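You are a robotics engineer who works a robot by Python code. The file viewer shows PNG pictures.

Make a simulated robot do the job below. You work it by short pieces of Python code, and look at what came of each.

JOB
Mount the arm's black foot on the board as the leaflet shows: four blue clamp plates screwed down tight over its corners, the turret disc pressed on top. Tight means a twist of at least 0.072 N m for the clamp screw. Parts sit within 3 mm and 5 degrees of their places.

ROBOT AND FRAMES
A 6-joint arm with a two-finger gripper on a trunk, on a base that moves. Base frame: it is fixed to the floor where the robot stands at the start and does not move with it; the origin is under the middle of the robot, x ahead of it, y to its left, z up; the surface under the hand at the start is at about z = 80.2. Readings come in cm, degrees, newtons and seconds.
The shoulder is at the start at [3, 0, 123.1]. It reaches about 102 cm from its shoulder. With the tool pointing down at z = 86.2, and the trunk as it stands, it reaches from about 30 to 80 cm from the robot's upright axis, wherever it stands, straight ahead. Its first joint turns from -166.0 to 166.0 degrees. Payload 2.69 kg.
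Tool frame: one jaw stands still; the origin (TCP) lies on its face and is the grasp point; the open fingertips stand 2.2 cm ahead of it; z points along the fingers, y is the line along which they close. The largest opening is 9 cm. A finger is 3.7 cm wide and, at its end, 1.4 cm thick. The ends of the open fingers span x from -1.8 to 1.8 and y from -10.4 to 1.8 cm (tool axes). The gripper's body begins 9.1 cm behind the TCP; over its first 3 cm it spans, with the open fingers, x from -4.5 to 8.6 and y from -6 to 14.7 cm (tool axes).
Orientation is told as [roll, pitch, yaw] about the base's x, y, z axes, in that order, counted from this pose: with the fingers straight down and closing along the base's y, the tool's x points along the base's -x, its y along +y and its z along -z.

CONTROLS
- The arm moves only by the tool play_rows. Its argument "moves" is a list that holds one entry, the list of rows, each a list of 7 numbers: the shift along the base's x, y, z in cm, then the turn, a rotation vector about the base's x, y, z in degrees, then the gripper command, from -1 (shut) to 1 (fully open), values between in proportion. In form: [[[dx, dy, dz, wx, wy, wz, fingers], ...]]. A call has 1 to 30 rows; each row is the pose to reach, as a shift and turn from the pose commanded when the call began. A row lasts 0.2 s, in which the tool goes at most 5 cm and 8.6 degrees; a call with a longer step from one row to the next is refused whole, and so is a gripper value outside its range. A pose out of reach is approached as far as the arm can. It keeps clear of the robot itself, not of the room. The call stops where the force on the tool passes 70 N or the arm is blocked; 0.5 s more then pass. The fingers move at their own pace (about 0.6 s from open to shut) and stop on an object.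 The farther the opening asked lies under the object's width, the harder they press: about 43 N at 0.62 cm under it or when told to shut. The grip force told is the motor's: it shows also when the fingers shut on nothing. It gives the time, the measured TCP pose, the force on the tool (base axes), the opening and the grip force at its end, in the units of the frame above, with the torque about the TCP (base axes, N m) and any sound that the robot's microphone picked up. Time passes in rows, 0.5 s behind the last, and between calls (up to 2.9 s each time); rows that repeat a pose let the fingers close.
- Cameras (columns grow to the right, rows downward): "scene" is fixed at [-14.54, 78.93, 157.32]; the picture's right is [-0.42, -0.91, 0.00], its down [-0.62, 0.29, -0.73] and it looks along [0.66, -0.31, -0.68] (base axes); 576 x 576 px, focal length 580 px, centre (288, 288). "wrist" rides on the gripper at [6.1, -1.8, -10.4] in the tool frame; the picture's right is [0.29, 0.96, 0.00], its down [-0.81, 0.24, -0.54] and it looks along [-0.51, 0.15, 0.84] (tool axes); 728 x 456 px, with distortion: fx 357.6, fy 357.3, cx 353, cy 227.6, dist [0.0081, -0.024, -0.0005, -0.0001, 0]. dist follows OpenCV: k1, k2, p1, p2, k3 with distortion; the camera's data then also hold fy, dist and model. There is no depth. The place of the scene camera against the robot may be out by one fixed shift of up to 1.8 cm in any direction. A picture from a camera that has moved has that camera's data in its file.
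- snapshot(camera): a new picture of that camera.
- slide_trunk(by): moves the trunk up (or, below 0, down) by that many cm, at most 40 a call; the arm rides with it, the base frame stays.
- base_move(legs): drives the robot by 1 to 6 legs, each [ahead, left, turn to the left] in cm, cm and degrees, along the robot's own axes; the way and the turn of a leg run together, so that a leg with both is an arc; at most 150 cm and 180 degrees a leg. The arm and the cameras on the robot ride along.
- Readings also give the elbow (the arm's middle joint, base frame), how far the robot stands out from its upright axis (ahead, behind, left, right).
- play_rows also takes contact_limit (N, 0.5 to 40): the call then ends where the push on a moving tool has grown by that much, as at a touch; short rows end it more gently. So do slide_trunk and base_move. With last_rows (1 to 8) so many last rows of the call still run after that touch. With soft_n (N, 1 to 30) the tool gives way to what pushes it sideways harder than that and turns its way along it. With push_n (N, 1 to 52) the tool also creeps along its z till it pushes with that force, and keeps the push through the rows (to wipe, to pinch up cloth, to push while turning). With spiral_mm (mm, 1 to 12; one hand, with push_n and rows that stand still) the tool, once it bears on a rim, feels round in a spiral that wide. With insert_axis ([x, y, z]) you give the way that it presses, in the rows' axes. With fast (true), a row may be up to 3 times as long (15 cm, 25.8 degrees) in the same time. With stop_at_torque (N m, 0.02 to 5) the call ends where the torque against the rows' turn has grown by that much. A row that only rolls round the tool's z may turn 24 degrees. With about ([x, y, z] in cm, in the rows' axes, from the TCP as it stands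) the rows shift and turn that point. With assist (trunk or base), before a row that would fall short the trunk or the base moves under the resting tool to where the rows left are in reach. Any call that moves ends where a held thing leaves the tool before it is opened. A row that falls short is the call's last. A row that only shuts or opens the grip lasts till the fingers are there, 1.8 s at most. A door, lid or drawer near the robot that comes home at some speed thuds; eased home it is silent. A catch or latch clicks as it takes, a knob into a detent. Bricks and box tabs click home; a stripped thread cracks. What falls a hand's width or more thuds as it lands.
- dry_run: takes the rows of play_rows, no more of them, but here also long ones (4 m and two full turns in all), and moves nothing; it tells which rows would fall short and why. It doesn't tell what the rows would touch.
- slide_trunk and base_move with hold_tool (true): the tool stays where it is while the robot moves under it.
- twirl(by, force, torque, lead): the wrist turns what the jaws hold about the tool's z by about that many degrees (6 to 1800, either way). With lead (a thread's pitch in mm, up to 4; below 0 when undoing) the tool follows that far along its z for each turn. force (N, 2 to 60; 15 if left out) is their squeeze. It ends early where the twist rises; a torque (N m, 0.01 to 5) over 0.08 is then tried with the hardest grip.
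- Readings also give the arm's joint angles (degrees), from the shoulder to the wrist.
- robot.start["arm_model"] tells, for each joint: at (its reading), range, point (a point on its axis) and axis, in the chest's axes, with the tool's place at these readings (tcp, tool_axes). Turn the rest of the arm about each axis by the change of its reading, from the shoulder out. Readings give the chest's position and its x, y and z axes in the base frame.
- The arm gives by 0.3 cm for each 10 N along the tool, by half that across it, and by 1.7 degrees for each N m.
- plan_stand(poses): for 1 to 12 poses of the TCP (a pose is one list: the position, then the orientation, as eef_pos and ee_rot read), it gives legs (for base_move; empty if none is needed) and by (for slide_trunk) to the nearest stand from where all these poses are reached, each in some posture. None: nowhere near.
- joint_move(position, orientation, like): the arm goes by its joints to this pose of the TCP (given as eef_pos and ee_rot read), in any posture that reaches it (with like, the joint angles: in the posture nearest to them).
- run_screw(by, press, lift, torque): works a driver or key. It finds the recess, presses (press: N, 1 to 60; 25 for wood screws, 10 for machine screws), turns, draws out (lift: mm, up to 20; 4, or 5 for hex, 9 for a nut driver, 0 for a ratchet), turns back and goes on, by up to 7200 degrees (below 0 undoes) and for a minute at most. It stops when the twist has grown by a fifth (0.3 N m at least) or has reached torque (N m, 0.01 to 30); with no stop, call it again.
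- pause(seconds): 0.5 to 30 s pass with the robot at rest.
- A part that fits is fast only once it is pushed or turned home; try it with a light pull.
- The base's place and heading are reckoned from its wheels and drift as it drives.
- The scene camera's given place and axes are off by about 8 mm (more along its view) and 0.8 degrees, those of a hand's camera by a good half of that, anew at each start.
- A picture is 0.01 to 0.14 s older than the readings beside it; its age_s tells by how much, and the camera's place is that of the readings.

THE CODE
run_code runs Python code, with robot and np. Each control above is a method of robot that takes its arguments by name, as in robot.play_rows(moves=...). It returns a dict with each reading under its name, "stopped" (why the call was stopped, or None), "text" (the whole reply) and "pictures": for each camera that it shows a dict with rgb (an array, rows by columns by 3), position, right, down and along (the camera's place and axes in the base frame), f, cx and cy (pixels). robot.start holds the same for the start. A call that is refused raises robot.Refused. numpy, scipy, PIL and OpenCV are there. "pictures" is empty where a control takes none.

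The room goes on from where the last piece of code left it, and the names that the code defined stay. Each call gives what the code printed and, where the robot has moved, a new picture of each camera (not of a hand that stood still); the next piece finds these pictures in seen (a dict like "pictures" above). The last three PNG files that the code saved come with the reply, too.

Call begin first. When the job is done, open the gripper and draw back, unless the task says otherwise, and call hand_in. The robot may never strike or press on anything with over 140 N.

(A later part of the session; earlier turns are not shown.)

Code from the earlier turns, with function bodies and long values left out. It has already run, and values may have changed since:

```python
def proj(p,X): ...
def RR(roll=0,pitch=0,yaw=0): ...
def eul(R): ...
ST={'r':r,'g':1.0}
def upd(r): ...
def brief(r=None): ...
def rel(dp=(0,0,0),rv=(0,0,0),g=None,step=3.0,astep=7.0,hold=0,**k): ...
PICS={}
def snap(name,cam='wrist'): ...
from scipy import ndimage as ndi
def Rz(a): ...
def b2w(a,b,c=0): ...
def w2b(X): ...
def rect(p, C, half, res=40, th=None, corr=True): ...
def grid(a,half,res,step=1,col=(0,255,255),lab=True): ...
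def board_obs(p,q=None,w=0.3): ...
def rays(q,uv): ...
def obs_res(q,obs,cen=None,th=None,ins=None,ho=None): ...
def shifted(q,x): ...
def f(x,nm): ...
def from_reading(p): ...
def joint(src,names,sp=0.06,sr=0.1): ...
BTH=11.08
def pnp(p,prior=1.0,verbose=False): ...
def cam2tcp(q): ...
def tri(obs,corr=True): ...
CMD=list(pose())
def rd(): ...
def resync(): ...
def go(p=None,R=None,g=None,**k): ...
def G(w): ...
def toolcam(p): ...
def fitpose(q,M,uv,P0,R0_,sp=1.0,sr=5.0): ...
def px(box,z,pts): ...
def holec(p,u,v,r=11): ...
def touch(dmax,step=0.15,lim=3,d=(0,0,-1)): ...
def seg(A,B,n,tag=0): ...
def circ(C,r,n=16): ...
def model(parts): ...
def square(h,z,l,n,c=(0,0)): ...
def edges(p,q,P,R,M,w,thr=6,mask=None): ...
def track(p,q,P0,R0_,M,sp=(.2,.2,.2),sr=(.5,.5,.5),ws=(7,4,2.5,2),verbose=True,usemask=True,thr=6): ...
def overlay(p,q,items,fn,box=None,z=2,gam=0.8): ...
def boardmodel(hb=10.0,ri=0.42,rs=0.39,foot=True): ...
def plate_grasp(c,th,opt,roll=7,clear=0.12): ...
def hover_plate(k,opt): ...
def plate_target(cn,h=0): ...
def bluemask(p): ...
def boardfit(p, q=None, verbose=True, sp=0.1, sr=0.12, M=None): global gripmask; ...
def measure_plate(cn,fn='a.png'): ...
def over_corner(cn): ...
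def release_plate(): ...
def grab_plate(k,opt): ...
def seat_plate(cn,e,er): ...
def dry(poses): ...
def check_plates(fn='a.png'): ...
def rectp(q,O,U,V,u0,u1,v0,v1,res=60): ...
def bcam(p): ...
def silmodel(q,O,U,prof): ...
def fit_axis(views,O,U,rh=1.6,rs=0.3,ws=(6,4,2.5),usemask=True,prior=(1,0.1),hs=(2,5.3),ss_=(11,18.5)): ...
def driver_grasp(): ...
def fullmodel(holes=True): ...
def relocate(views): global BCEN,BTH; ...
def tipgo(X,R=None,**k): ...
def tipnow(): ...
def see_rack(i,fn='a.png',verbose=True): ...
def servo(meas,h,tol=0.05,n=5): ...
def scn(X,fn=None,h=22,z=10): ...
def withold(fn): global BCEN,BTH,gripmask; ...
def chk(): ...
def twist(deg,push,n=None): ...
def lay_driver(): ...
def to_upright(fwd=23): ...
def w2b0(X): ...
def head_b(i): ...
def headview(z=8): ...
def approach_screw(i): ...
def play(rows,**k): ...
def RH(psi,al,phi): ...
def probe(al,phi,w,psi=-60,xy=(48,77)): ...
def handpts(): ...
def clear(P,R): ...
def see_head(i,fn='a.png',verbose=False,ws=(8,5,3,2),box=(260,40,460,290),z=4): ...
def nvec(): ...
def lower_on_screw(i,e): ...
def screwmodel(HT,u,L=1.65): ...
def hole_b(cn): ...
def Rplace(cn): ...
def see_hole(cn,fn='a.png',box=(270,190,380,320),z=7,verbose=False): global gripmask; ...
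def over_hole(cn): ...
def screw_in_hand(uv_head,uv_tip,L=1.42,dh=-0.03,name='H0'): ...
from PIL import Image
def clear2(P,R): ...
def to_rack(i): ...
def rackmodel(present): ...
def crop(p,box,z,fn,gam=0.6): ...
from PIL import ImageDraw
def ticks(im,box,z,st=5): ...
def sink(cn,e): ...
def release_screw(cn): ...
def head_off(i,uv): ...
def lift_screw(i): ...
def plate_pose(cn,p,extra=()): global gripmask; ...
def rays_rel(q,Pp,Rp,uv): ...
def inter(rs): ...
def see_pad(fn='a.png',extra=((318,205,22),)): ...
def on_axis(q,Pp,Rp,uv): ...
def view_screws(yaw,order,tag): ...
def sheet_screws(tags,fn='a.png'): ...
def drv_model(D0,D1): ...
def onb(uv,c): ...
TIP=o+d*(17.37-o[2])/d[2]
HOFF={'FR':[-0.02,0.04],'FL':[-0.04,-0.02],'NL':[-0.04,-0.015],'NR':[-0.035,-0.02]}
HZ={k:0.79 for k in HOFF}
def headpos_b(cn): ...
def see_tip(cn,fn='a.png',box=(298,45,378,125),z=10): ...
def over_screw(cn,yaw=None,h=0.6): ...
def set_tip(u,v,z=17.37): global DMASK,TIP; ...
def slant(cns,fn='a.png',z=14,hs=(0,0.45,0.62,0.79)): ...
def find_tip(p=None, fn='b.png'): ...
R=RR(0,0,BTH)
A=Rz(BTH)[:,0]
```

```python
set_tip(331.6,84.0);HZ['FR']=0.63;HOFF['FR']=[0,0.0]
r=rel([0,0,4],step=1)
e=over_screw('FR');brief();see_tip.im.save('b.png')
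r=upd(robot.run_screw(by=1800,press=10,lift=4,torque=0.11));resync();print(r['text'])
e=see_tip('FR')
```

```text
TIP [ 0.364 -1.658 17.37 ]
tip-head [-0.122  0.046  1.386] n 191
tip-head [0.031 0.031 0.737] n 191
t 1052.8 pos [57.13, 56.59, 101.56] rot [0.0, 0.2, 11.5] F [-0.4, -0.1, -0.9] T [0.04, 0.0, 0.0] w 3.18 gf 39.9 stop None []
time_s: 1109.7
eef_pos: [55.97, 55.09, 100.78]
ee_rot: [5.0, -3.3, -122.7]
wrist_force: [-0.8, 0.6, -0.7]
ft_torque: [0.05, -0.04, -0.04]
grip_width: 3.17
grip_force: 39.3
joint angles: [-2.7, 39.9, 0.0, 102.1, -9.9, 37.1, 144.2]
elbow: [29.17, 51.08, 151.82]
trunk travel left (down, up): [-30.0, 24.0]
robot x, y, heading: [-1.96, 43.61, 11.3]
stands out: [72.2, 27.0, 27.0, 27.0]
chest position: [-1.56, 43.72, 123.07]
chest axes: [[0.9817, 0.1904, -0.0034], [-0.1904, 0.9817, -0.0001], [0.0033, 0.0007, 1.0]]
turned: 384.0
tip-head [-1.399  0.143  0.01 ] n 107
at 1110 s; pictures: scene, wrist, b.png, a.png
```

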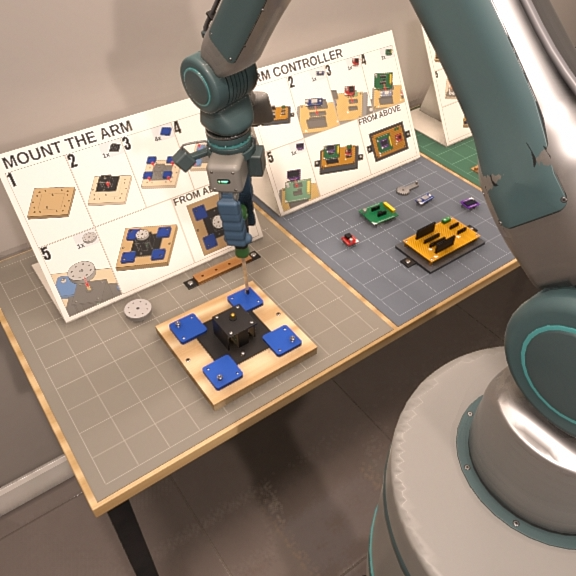

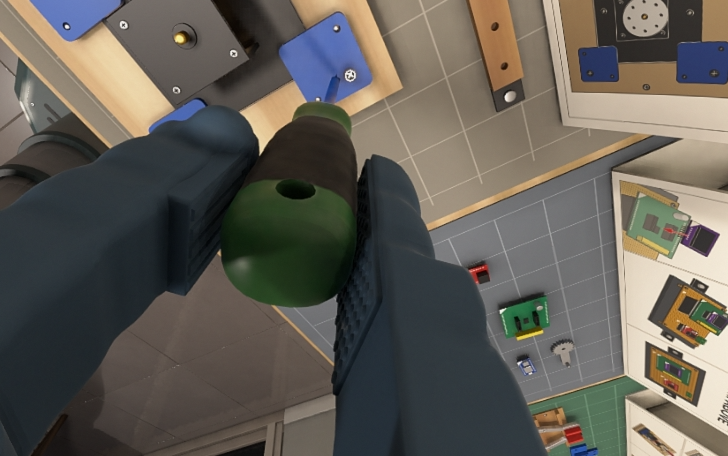

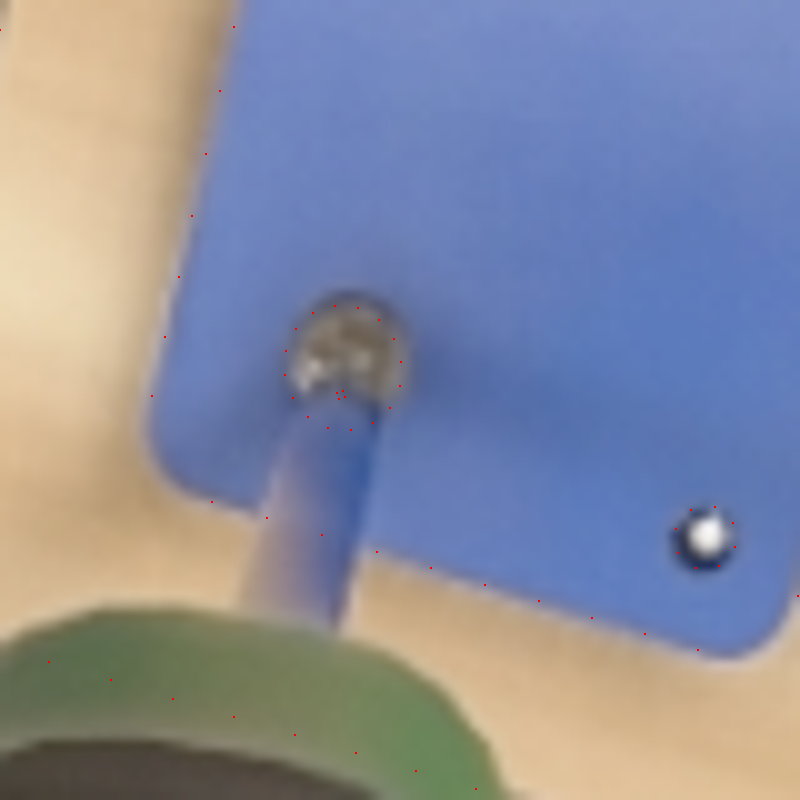

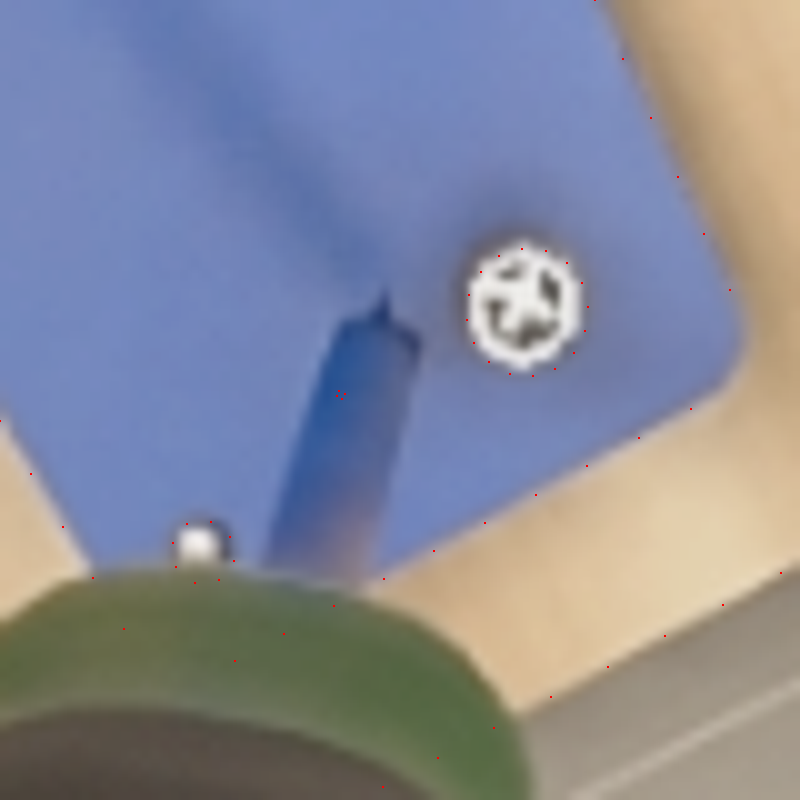

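```python
r=rel([0,0,2.5],step=0.4,contact_limit=4);brief()
X=b2w(*headpos_b('FR'))
r=tipgo(X+[0,0,3.5],RR(0,0,-122.7),step=0.5,astep=2);r=tipgo(b2w(3,-15,4.5),RR(0,0,BTH),step=1.0,astep=7,hold=2)
find_tip()
r=tipgo(b2w(-2.5,-19.5,4),RR(25,0,BTH),step=1.5,astep=4);r=tipgo(b2w(-2.5,-19.5,0.8),step=1.0,hold=2,contact_limit=4);slant(['FR','NR'],z=24)
```

```text
t 1111.5 pos [56.02, 55.14, 103.27] rot [5.0, -3.3, -122.7] F [0.5, 0.7, -1.1] T [-0.02, 0.02, -0.03] w 3.17 gf 38.6 stop None []
track n 354 med 0.27 d [ 0.063 -0.098  0.006 -0.112  0.314  0.101] sig [0.005 0.021 0.016 0.052 0.057 0.042]
at 1122 s; pictures: scene, wrist, b.png, a.png
```

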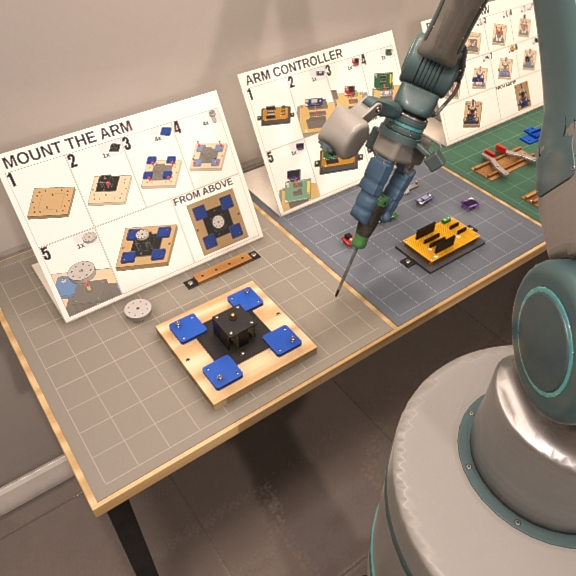

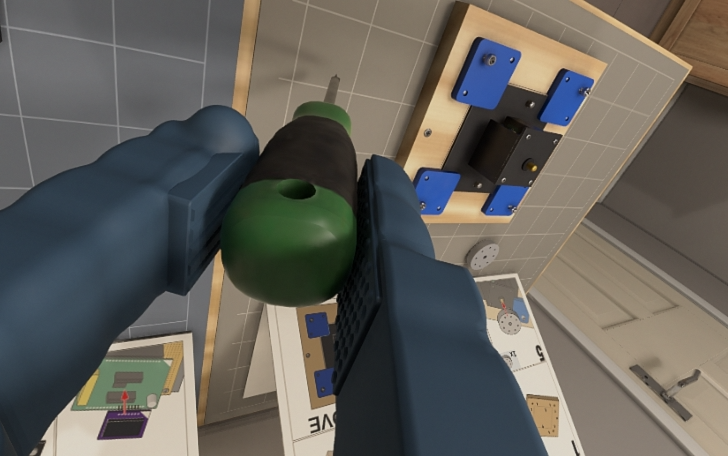

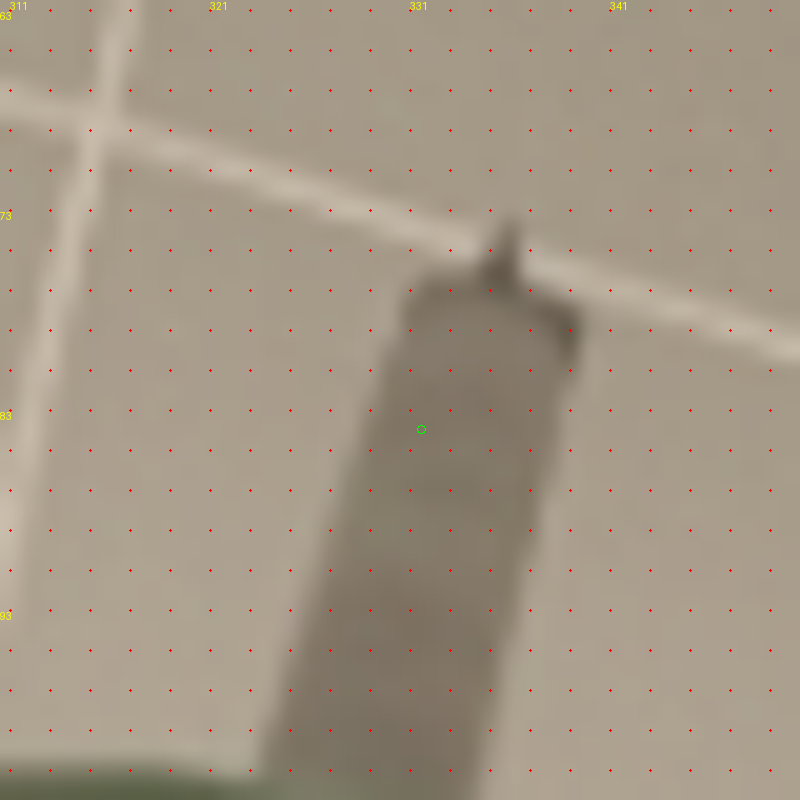

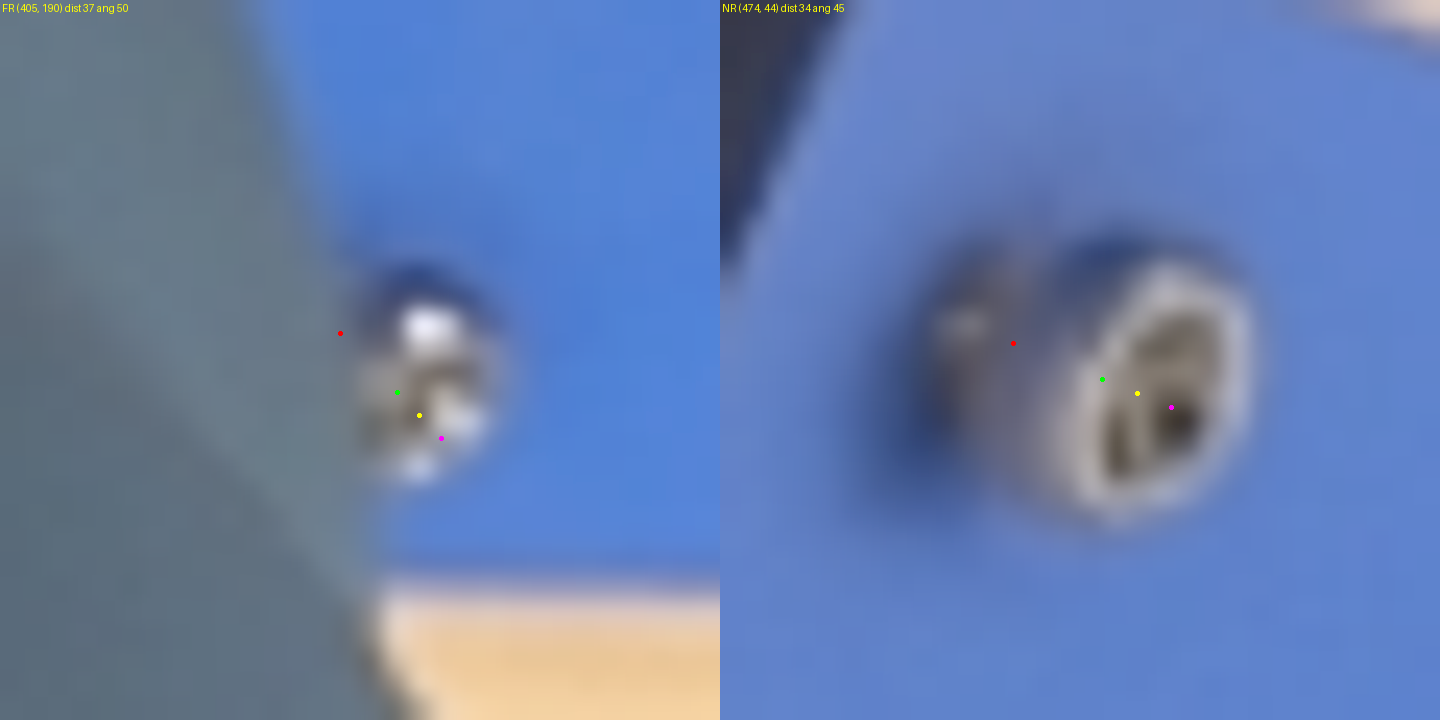

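```python
set_tip(335.6,76.9);HZ['FR']=0.55
r=tipgo(b2w(-2.5,-19.5,5),step=1.5);r=tipgo(b2w(5,-12,5),RR(0,0,BTH),step=1.5,astep=4)
X=b2w(*headpos_b('FR'))+[0,0,1.0]
r=tipgo(X+[0,0,2],step=1.5);r=tipgo(X,step=0.5,contact_limit=3)
def spin(deg,about,g=-1,astep=8.0,hold=1,**k):
    # turn about the vertical through a tool-frame point
    ab=CMD[1]@np.array(about);n=int(np.ceil(abs(deg)/astep))
    rows=[[0,0,0,0,0,deg*i/n,g] for i in range(1,n+1)]+[[0,0,0,0,0,deg,g]]*hold
    P0,R0=CMD[0].copy(),CMD[1].copy()
    r=upd(robot.play_rows(moves=[[[float(x) for x in rw] for rw in rows]],about=[float(x) for x in ab],**k))
    if r['stopped'] or 'push_n' in k:resync()
    else:CMD[0],CMD[1]=P0+ab-Rz(deg)@ab,Rz(deg)@R0
    return r
E=[];ims=[]
for d in(0,90,-90,-90,90):
    if d:spin(d,TIP,hold=2)
    e=see_tip('FR',z=5);E.append((eul(CMD[1])[2]-BTH,e,w2b(tipnow())-headpos_b('FR')));ims.append(see_tip.im);print(E[-1])
W=Image.new('RGB',(2000,400));[W.paste(im,(400*i,0)) for i,im in enumerate(ims)];W.save('a.png')
```

```text
TIP [ 0.891 -1.512 17.37 ]
tip-head [-0.103  0.092  0.844] n 190
(np.float64(0.06699536744410395), array([-0.103,  0.092,  0.844]), array([-0.031,  0.033,  0.879]))
tip-head [-0.073  0.035  1.06 ] n 215
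(np.float64(90.0669953674441), array([-0.073,  0.035,  1.06 ]), array([-0.138,  0.053,  0.952]))
tip-head [-0.032  0.143  0.893] n 189
(np.float64(0.06699536744410395), array([-0.032,  0.143,  0.893]), array([0.073, 0.062, 0.996]))
tip-head [-0.062  0.142  1.078] n 142
(np.float64(-89.93300463255588), array([-0.062,  0.142,  1.078]), array([-0.025,  0.032,  1.095]))
tip-head [-0.049  0.167  0.931] n 189
(np.float64(0.06699536744410395), array([-0.049,  0.167,  0.931]), array([0.034, 0.135, 0.988]))
at 1142 s; pictures: scene, wrist, a.png
```

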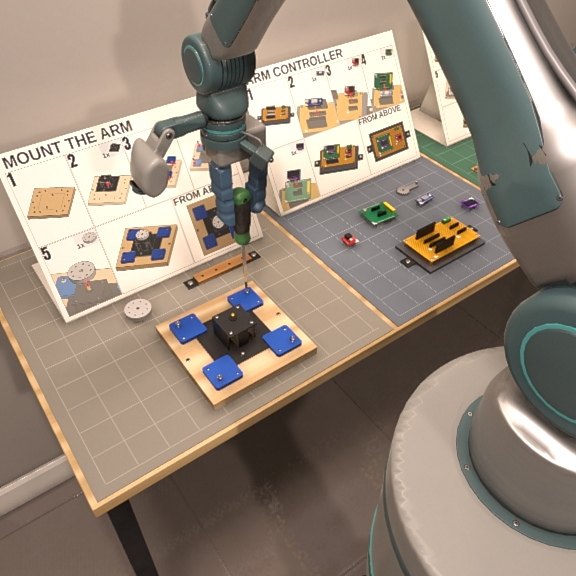

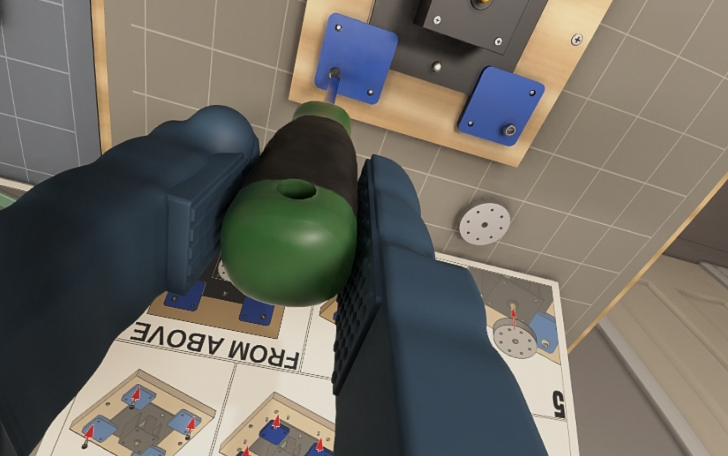

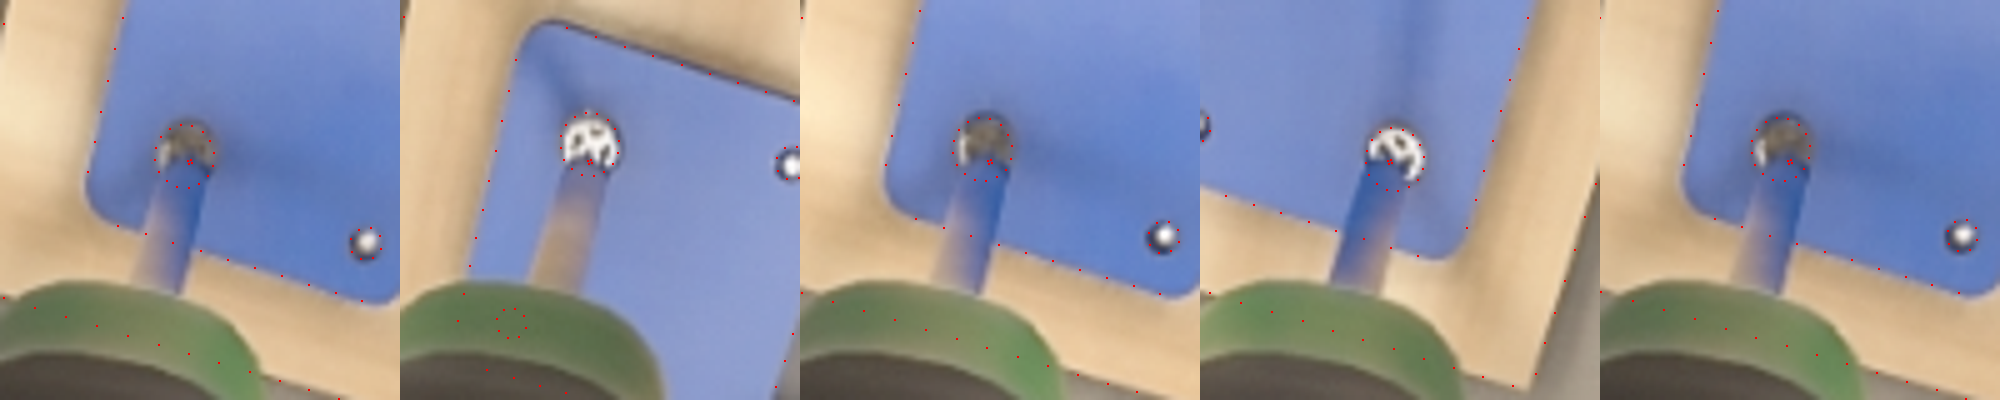

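```python
def tq(r=None):
    # twist about the driver's axis (positive = resists tightening), from the readings
    r=ST['r'] if r is None else r
    R=RR(*r['ee_rot']);F=np.array(r.get('mean force',r['wrist_force']))+[0,0,1.0];a=R@TIP/100
    return r['ft_torque'][2]-np.cross(a,F)[2]
def rep(tag=''):
    r=ST['r'];t=w2b(tipnow());print(tag,'yaw %.1f'%(r['ee_rot'][2]-BTH),'tip',np.round(t-hole_b(CN),2),'F',r.get('mean force',r['wrist_force']),'T',r['ft_torque'],'tw %.3f'%tq(),r['stopped'] or '',[l for l in r['text'].split('\n') if 'sound' in l or 'heard' in l])
def seat(cn,push=8):
    e=servo(lambda:see_tip(cn),0.3,tol=0.05,n=4)
    r=touch(0.9,step=0.08,lim=2);rep('touch')
    r=upd(robot.play_rows(moves=[[[0,0,0,0,0,0,-1]]*6],push_n=push));resync();rep('press')
CN='FR'
spin(90,TIP);seat('FR')
r=spin(-180,TIP,astep=6.43,hold=2,push_n=8,stop_at_torque=0.08);rep('turn');print(r['text']);e=see_tip('FR')
```

```text
tip-head [-0.022  0.129  1.076] n 215
tip-head [-0.005  0.008  0.205] n 211
STOP stopped in row 6: the force on the tool changed by as much as was asked; the commanded pose now lies on the row's line, as far along as the tool got
touch yaw 89.9 tip [-0.01 -0.03  0.34] F [0.7, -0.2, -0.3] T [-0.03, -0.03, 0.02] tw 0.019 stopped in row 6: the force on the tool changed by as much as was asked; the commanded pose now lies on the row's line, as far along as the tool got []
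press yaw 89.9 tip [-0.02 -0.02  0.33] F [-1.21, 0.07, 6.24] T [0.01, 0.06, 0.02] tw 0.026  []
turn yaw -90.0 tip [-0.07 -0.07  0.33] F [0.14, -1.5, 7.49] T [-0.13, 0.03, 0.02] tw -0.004  []
time_s: 1154.3
eef_pos: [58.61, 54.31, 100.43]
ee_rot: [0.0, -0.2, -78.5]
wrist_force: [0.1, -1.2, 5.6]
mean force: [0.14, -1.5, 7.49]
ft_torque: [-0.13, 0.03, 0.02]
grip_width: 3.17
grip_force: 38.6
joint angles: [1.0, 43.1, 0.0, 95.8, -0.3, 40.9, 88.8]
elbow: [30.74, 49.44, 150.16]
joints allow a turn about the tool's z of: [80.0, -260.0]
trunk travel left (down, up): [-30.0, 24.0]
robot x, y, heading: [-1.96, 43.61, 11.3]
stands out: [77.6, 27.0, 27.0, 27.0]
chest position: [-1.64, 43.78, 123.23]
chest axes: [[0.9817, 0.1904, -0.0029], [-0.1904, 0.9817, 0.0002], [0.0029, 0.0004, 1.0]]
tip-head [ 0.011  0.048 -0.141] n 141
at 1154 s; pictures: scene, wrist, a.png
```

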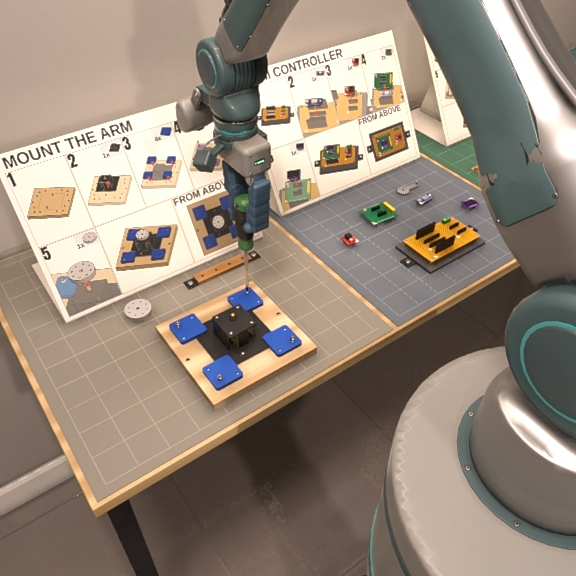

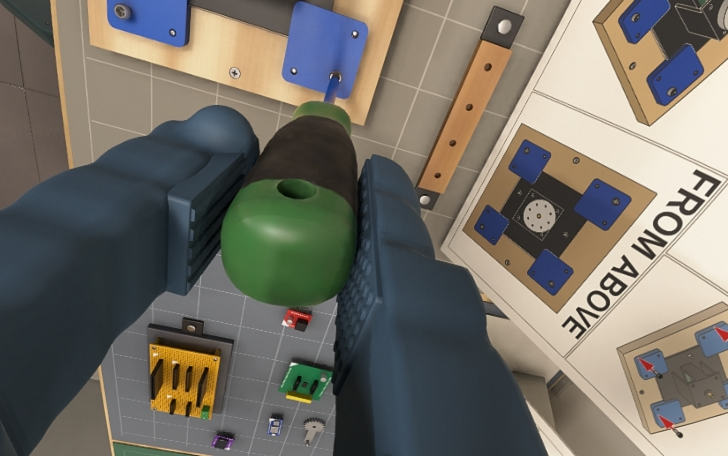

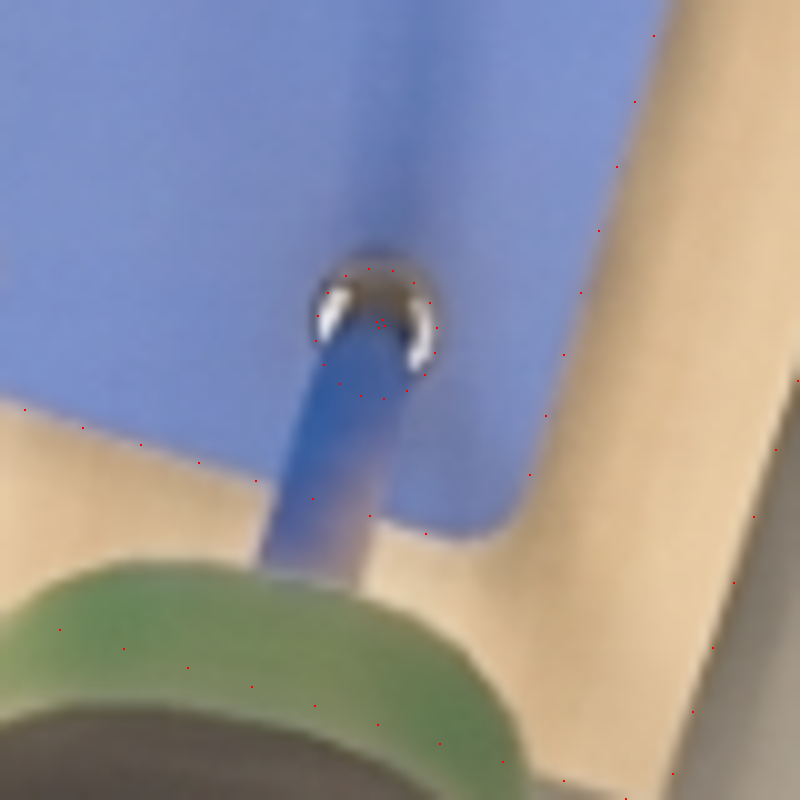

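```python
IMS=[]
def stroke(cn,deg=180,push=8,lim=0.08,y0=90,astep=6.43):
    r=rel([0,0,0.9],step=0.3);resync()
    d=(y0+BTH)-eul(CMD[1])[2];spin(d,TIP)
    e=see_tip(cn,z=10,box=(320,58,352,90));IMS.append(see_tip.im)
    seat(cn,push)
    r=spin(-deg,TIP,astep=astep,hold=2,push_n=push,stop_at_torque=lim);rep('turn');return r
def show_ims(n=5):
    L=IMS[-n:];W=Image.new('RGB',(320*len(L),320));[W.paste(im,(320*i,0)) for i,im in enumerate(L)];W.save('a.png')
for deg in(150,150):
    r=stroke('FR',deg)
    if r['stopped']:break
show_ims()
```

```text
resync [ 0.05 -0.07 -0.5 ]
tip-head [-0.094 -0.069  0.466] n 211
tip-head [-0.094 -0.069  0.464] n 211
tip-head [-0.048  0.031  0.349] n 213
tip-head [ 0.009 -0.022  0.304] n 212
STOP stopped in row 6: the force on the tool changed by as much as was asked; the commanded pose now lies on the row's line, as far along as the tool got
touch yaw 89.9 tip [-0.12  0.06  0.53] F [-0.4, 0.0, -1.3] T [0.01, 0.01, 0.01] tw 0.012 stopped in row 6: the force on the tool changed by as much as was asked; the commanded pose now lies on the row's line, as far along as the tool got []
press yaw 89.8 tip [-0.15 -0.04  0.28] F [-1.31, 0.4, 6.33] T [0.0, 0.17, 0.0] tw 0.002  []
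turn yaw -60.0 tip [ 0.04 -0.09  0.18] F [1.11, 0.52, 7.07] T [0.02, 0.0, -0.01] tw -0.005  []
tip-head [-0.23   0.021  0.437] n 212
tip-head [-0.229  0.021  0.435] n 212
tip-head [-0.071 -0.034  0.262] n 211
tip-head [ 0.078 -0.043  0.33 ] n 211
tip-head [ 0.063 -0.05   0.316] n 211
tip-head [0.007 0.066 0.239] n 213
STOP stopped in row 7: the force on the tool changed by as much as was asked; the commanded pose now lies on the row's line, as far along as the tool got
touch yaw 89.8 tip [-0.11 -0.02  0.44] F [0.7, 0.7, -1.8] T [0.01, 0.02, -0.02] tw -0.035 stopped in row 7: the force on the tool changed by as much as was asked; the commanded pose now lies on the row's line, as far along as the tool got []
press yaw 89.7 tip [-0.1   0.03  0.49] F [-1.25, 0.13, 6.46] T [0.05, 0.13, -0.04] tw -0.035  []
turn yaw -60.0 tip [ 0.02 -0.06  0.42] F [1.12, -0.74, 6.93] T [-0.02, -0.06, 0.0] tw -0.015  []
at 1186 s; pictures: scene, wrist, a.png
```

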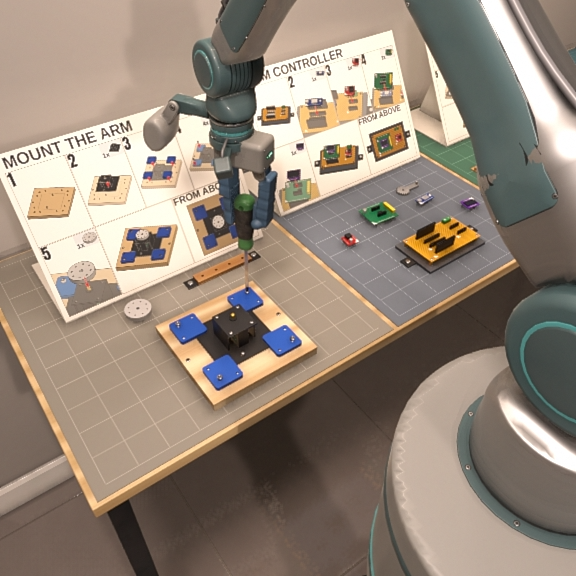

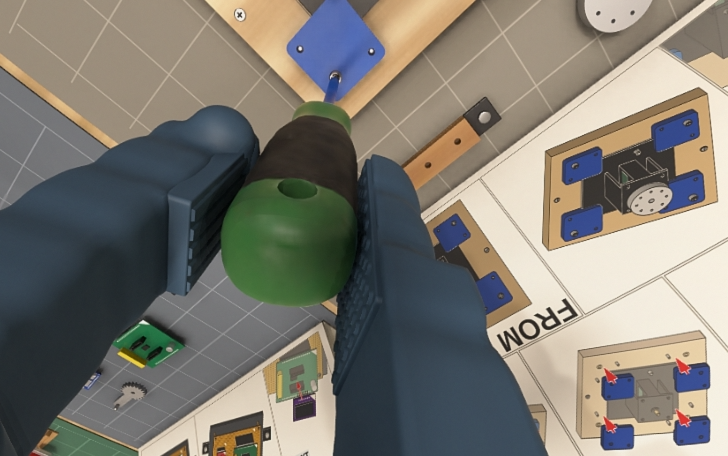

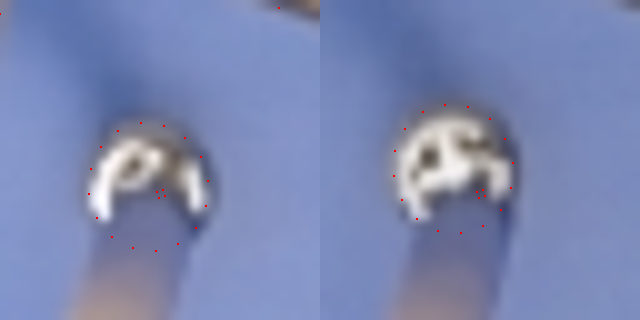

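```python
def greens(p):
    a=p['rgb'].astype(float);g=(a[...,1]-np.maximum(a[...,0],a[...,2]))/(a.sum(2)/3+15)
    return g
def edgefit(p):
    g=ndi.gaussian_filter(greens(p),0.7);out=[]
    # ferrule: outer edge along rays from a fixed centre
    for (cx,cy,angs,r0,r1) in((322,128,(-160,-140,-120,-100,-80,-60,-40,-20),12,42),(288,242,(180,160,140,120,100,80,60,40,20,0),45,80)):
        rs=[]
        for an in angs:
            t=np.arange(r0,r1,0.1);x=cx+t*np.cos(np.radians(an));y=cy+t*np.sin(np.radians(an))
            v=ndi.map_coordinates(g,[y,x],order=1);k=np.argmax(v);th=0.5*(np.percentile(v[v>0.5*v[k]],50)+min(v[-1],0.03))
            j=k
            while j<len(t)-1 and v[j]>th*0.9:j+=1
            rs.append(t[j])
        out.append((np.array(rs),np.array([[np.cos(np.radians(an)),np.sin(np.radians(an))] for an in angs])))
    return out
REF=edgefit(PICS['D4'])
def shifts(p):
    o=edgefit(p);S=[]
    for (r_,N),(r0,_) in zip(o,REF):
        d=r_-r0;w=np.ones(len(d))
        for it in range(4):
            s=np.linalg.lstsq(N*w[:,None],d*w,rcond=None)[0];w=1/np.sqrt(1+((N@s-d)/0.5)**2)
        S.append(s)
    return S
for nm,tp in(('DG3',(331.7,81.7)),('D5',(335.6,76.9)),('sl',(335.6,76.9)),('D2',(337.8,80.9)),('tt',None)):
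    S=shifts(PICS[nm]);print(nm,S,None if tp is None else np.array(tp)-[337.8,80.9])
```

```text
Traceback (most recent call last):
  File "code174", line 18, in <module>
    REF=edgefit(PICS['D4'])
  File "code174", line 12, in edgefit
    v=ndi.map_coordinates(g,[y,x],order=1);k=np.argmax(v);th=0.5*(np.percentile(v[v>0.5*v[k]],50)+min(v[-1],0.03))
                                                                  ~~~~~~~~~~~~~^^^^^^^^^^^^^^^^^^
IndexError: index -1 is out of bounds for axis 0 with size 0
at 1186 s; pictures: none, as the robot has not moved
```

```python
RAYS=((322,128,(-175,-160,-140,-120,-100,-80,-60,-40,-20,-5,10),10,42),(288,242,(200,180,160,140,120,100,80,60,40,20,0,-20),45,80))
def edgefit(p):
    g=ndi.gaussian_filter(greens(p),0.7);out=[]
    for (cx,cy,angs,r0,r1) in RAYS:
        rs=[]
        for an in angs:
            t=np.arange(r0,r1,0.1);x=cx+t*np.cos(np.radians(an));y=cy+t*np.sin(np.radians(an))
            v=ndi.map_coordinates(g,[y,x],order=1)
            if v.max()<0.08:rs.append(np.nan);continue
            idx=np.where(v>0.06)[0];j=idx[-1];lev=v[max(0,j-30):j+1].max()
            idx=np.where(v[:j+1]>0.5*lev)[0];rs.append(t[idx[-1]])
        out.append((np.array(rs),np.array([[np.cos(np.radians(an)),np.sin(np.radians(an))] for an in angs])))
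    return out
REF=edgefit(PICS['D4'])
def shifts(p):
    o=edgefit(p);S=[]
    for (r_,N),(r0,_) in zip(o,REF):
        d=r_-r0;ok=np.isfinite(d);d=d[ok];N=N[ok];w=np.ones(len(d))
        for it in range(6):
            s=np.linalg.lstsq(N*w[:,None],d*w,rcond=None)[0];w=1/np.sqrt(1+((N@s-d)/0.4)**2)
        S.append(s)
    return S
for nm,tp in(('DG3',(331.7,81.7)),('D5',(335.6,76.9)),('sl',(335.6,76.9)),('D2',(337.8,80.9)),('tt',None)):
    S=shifts(PICS[nm]);print(nm,S,None if tp is None else np.array(tp)-[337.8,80.9])
p=PICS['tt'];bx=(200,60,380,320);im=crop(p,bx,4,None,0.8);d=ImageDraw.Draw(im)
for (cx,cy,*_),(rs,N) in zip(RAYS,edgefit(p)):
    for r_,n_ in zip(rs,N):
        if np.isfinite(r_):x,y=(np.array([cx,cy])+r_*n_-bx[:2]+.5)*4;d.ellipse([x-2,y-2,x+2,y+2],fill=(255,0,0))
im.save('a.png')
```

```text
DG3 [array([-2.892, -1.093]), array([ 4.368, -6.712])] [-6.1  0.8]
D5 [array([-0.722, -3.412]), array([ 3.198, -1.569])] [-2.2 -4. ]
sl [array([-0.393, -3.892]), array([ 4.469, -2.689])] [-2.2 -4. ]
D2 [array([-0.582, -0.332]), array([-0.184, -0.872])] [0. 0.]
tt [array([-2.769, -3.448]), array([3.469, 0.974])] None
at 1186 s; pictures: a.png
```

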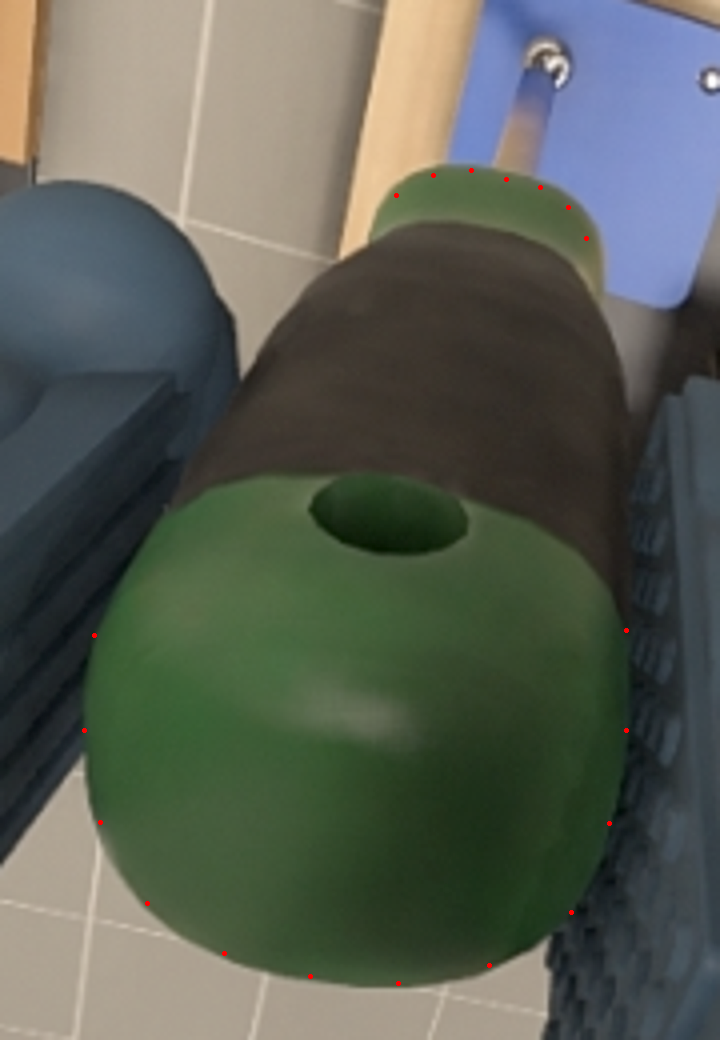

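```python
find_tip(fn='c.png')
r=rel([0,0,1.5],step=0.3);resync();spin(60,TIP)
r=tipgo(b2w(3,-8.9,2.2),RR(0,0,BTH),step=1,hold=2);find_tip(fn='b.png')
r=tipgo(b2w(3,-15,4.5),step=1.0)
r=tipgo(b2w(-0.5,-20.5,4),RR(25,0,BTH),step=1.5,astep=4);r=tipgo(b2w(-0.5,-20.5,0.8),step=1.0,hold=2,contact_limit=4);slant(['FR','NR'],z=24)
```

```text
resync [-0.12  0.05 -0.49]
track n 365 med 0.20 d [ 0.052 -0.073 -0.023  0.207  0.324  0.153] sig [0.005 0.019 0.015 0.046 0.052 0.04 ]
at 1198 s; pictures: scene, wrist, c.png, b.png, a.png
```

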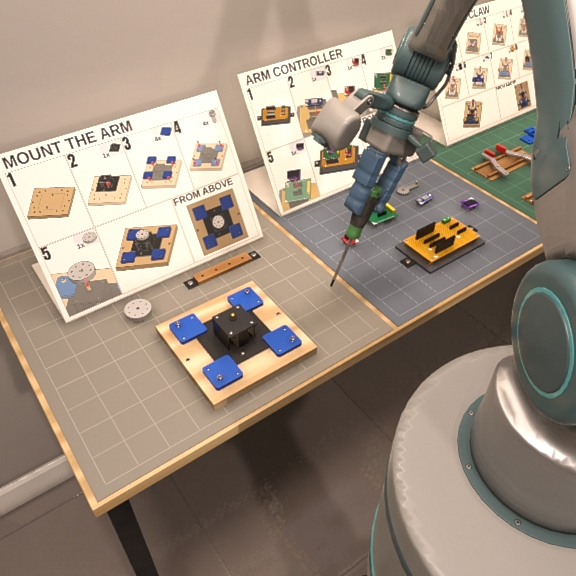

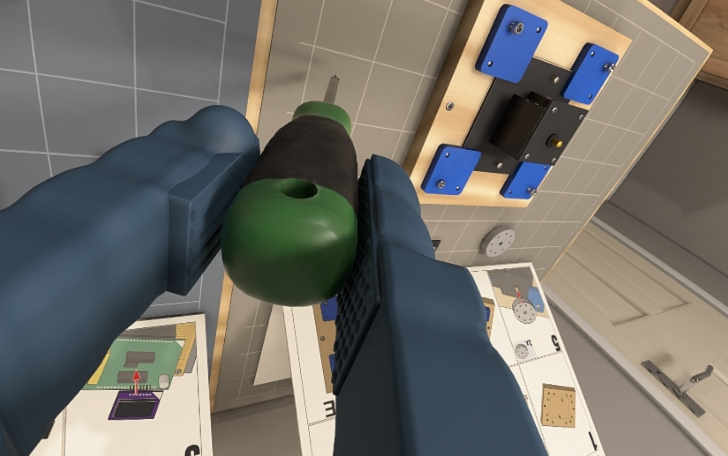

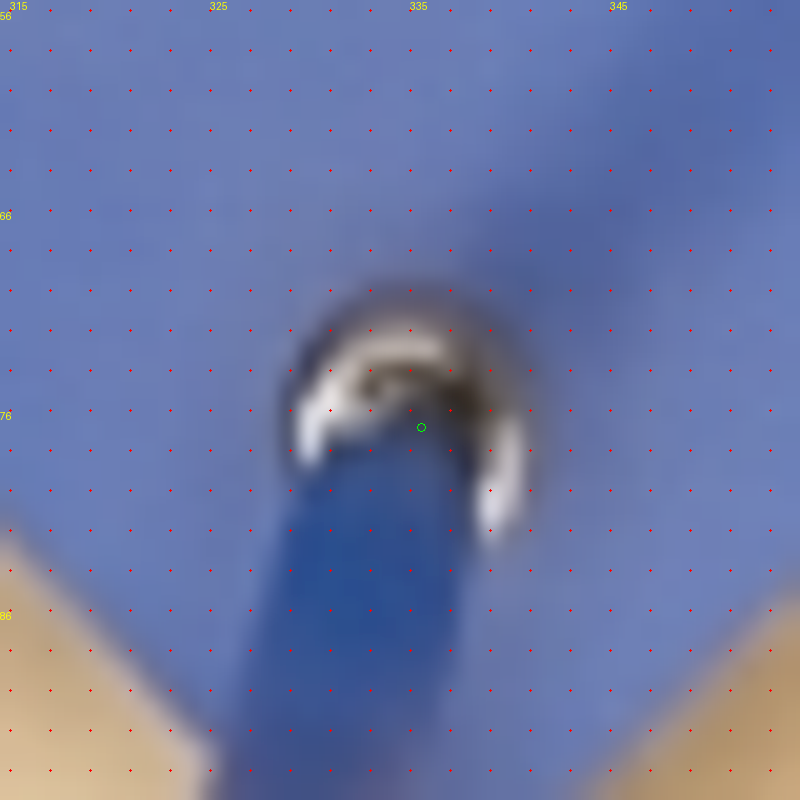

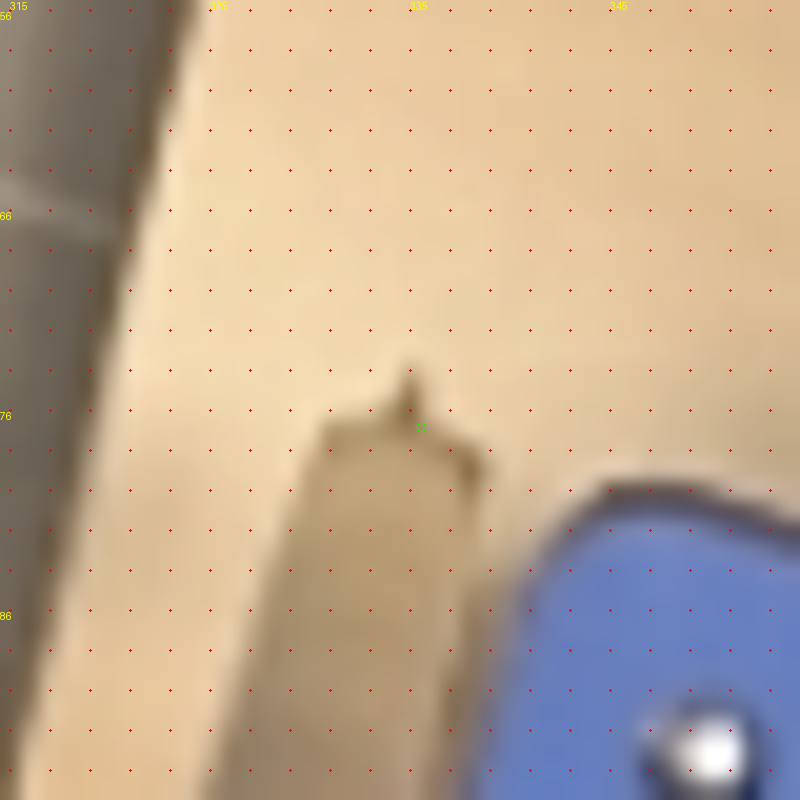

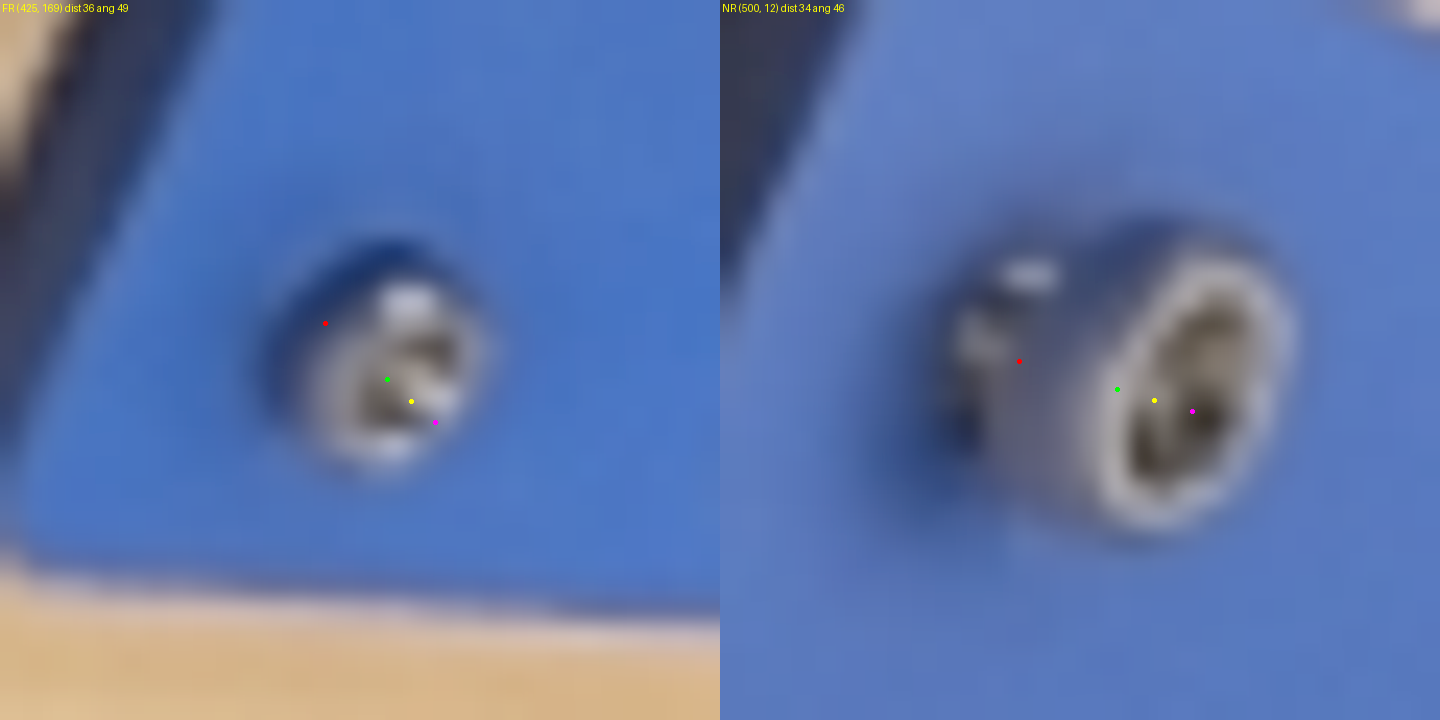

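```python
set_tip(334.7,76.6);HZ['FR']=0.5
r=tipgo(b2w(-0.5,-20.5,5),step=1.5);r=tipgo(b2w(5,-12,5),RR(0,0,BTH),step=1.5,astep=4)
X=b2w(*headpos_b('FR'));r=tipgo(X+[0,0,3],step=1.5);r=tipgo(X+[0,0,0.5],step=0.5,contact_limit=3)
_st=see_tip
def see_tip_q(cn,**k):
    import io,contextlib
    with contextlib.redirect_stdout(io.StringIO()):return see_tip(cn,**k)
def seat(cn,push=8):
    e=servo(lambda:see_tip_q(cn),0.3,tol=0.06,n=4)
    import io,contextlib
    with contextlib.redirect_stdout(io.StringIO()):r=touch(0.9,step=0.08,lim=2)
    r=upd(robot.play_rows(moves=[[[0,0,0,0,0,0,-1]]*6],push_n=push));resync();rep('press e=%s'%np.round(e,2))
def stroke(cn,deg=180,push=10,lim=0.08,y0=90,astep=6.43,lift=0.9):
    r=upd(robot.play_rows(moves=[[[0,0,lift*i/3,0,0,0,-1] for i in(1,2,3)]]));resync()
    d=(y0+BTH)-eul(CMD[1])[2];spin(d,TIP)
    e=see_tip_q(cn,z=10,box=(320,58,352,90));IMS.append(see_tip.im)
    seat(cn,push)
    r=spin(-deg,TIP,astep=astep,hold=2,push_n=push,stop_at_torque=lim);rep('turn');return r
for k in range(3):
    r=stroke('FR',lift=0.9 if k else 0.2)
    if r['stopped']:break
show_ims(3);print(r['text'])
```

```text
TIP [ 0.892 -1.576 17.37 ]
press e=[0.01 0.01 0.26] yaw 89.8 tip [0.09 0.01 0.35] F [-1.35, 0.35, 8.73] T [-0.01, 0.11, 0.02] tw 0.022  []
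turn yaw -90.0 tip [ 0.01 -0.08  0.24] F [0.76, -0.85, 9.8] T [-0.1, -0.01, -0.01] tw -0.021  []
press e=[0.04 0.01 0.34] yaw 90.0 tip [ 0.   -0.05  0.4 ] F [-1.1, 0.88, 7.6] T [0.11, 0.13, 0.04] tw 0.031  []
turn yaw -90.0 tip [ 0.05 -0.01  0.25] F [-0.18, -0.2, 8.94] T [0.09, 0.13, -0.02] tw -0.025  []
press e=[ 0.   -0.04  0.22] yaw 90.0 tip [ 0.04 -0.03  0.23] F [-0.81, -0.12, 7.69] T [-0.05, 0.07, -0.04] tw -0.033  []
turn yaw -89.9 tip [0.03 0.04 0.18] F [-0.26, 0.13, 8.74] T [0.04, 0.23, -0.01] tw -0.009  []
time_s: 1252.9
eef_pos: [58.85, 54.41, 100.27]
ee_rot: [-0.3, 0.0, -78.4]
wrist_force: [-0.4, -1.6, 7.9]
mean force: [-0.26, 0.13, 8.74]
ft_torque: [0.04, 0.23, -0.01]
grip_width: 3.17
grip_force: 38.0
joint angles: [1.1, 43.6, 0.0, 95.2, -0.1, 41.4, 88.5]
elbow: [31.24, 49.39, 149.93]
joints allow a turn about the tool's z of: [80.0, -260.0]
trunk travel left (down, up): [-30.0, 24.0]
robot x, y, heading: [-1.96, 43.61, 11.3]
stands out: [77.8, 27.0, 27.0, 27.0]
chest position: [-1.73, 43.65, 123.21]
chest axes: [[0.9817, 0.1904, -0.0028], [-0.1904, 0.9817, 0.0], [0.0027, 0.0005, 1.0]]
at 1253 s; pictures: scene, wrist, a.png
```

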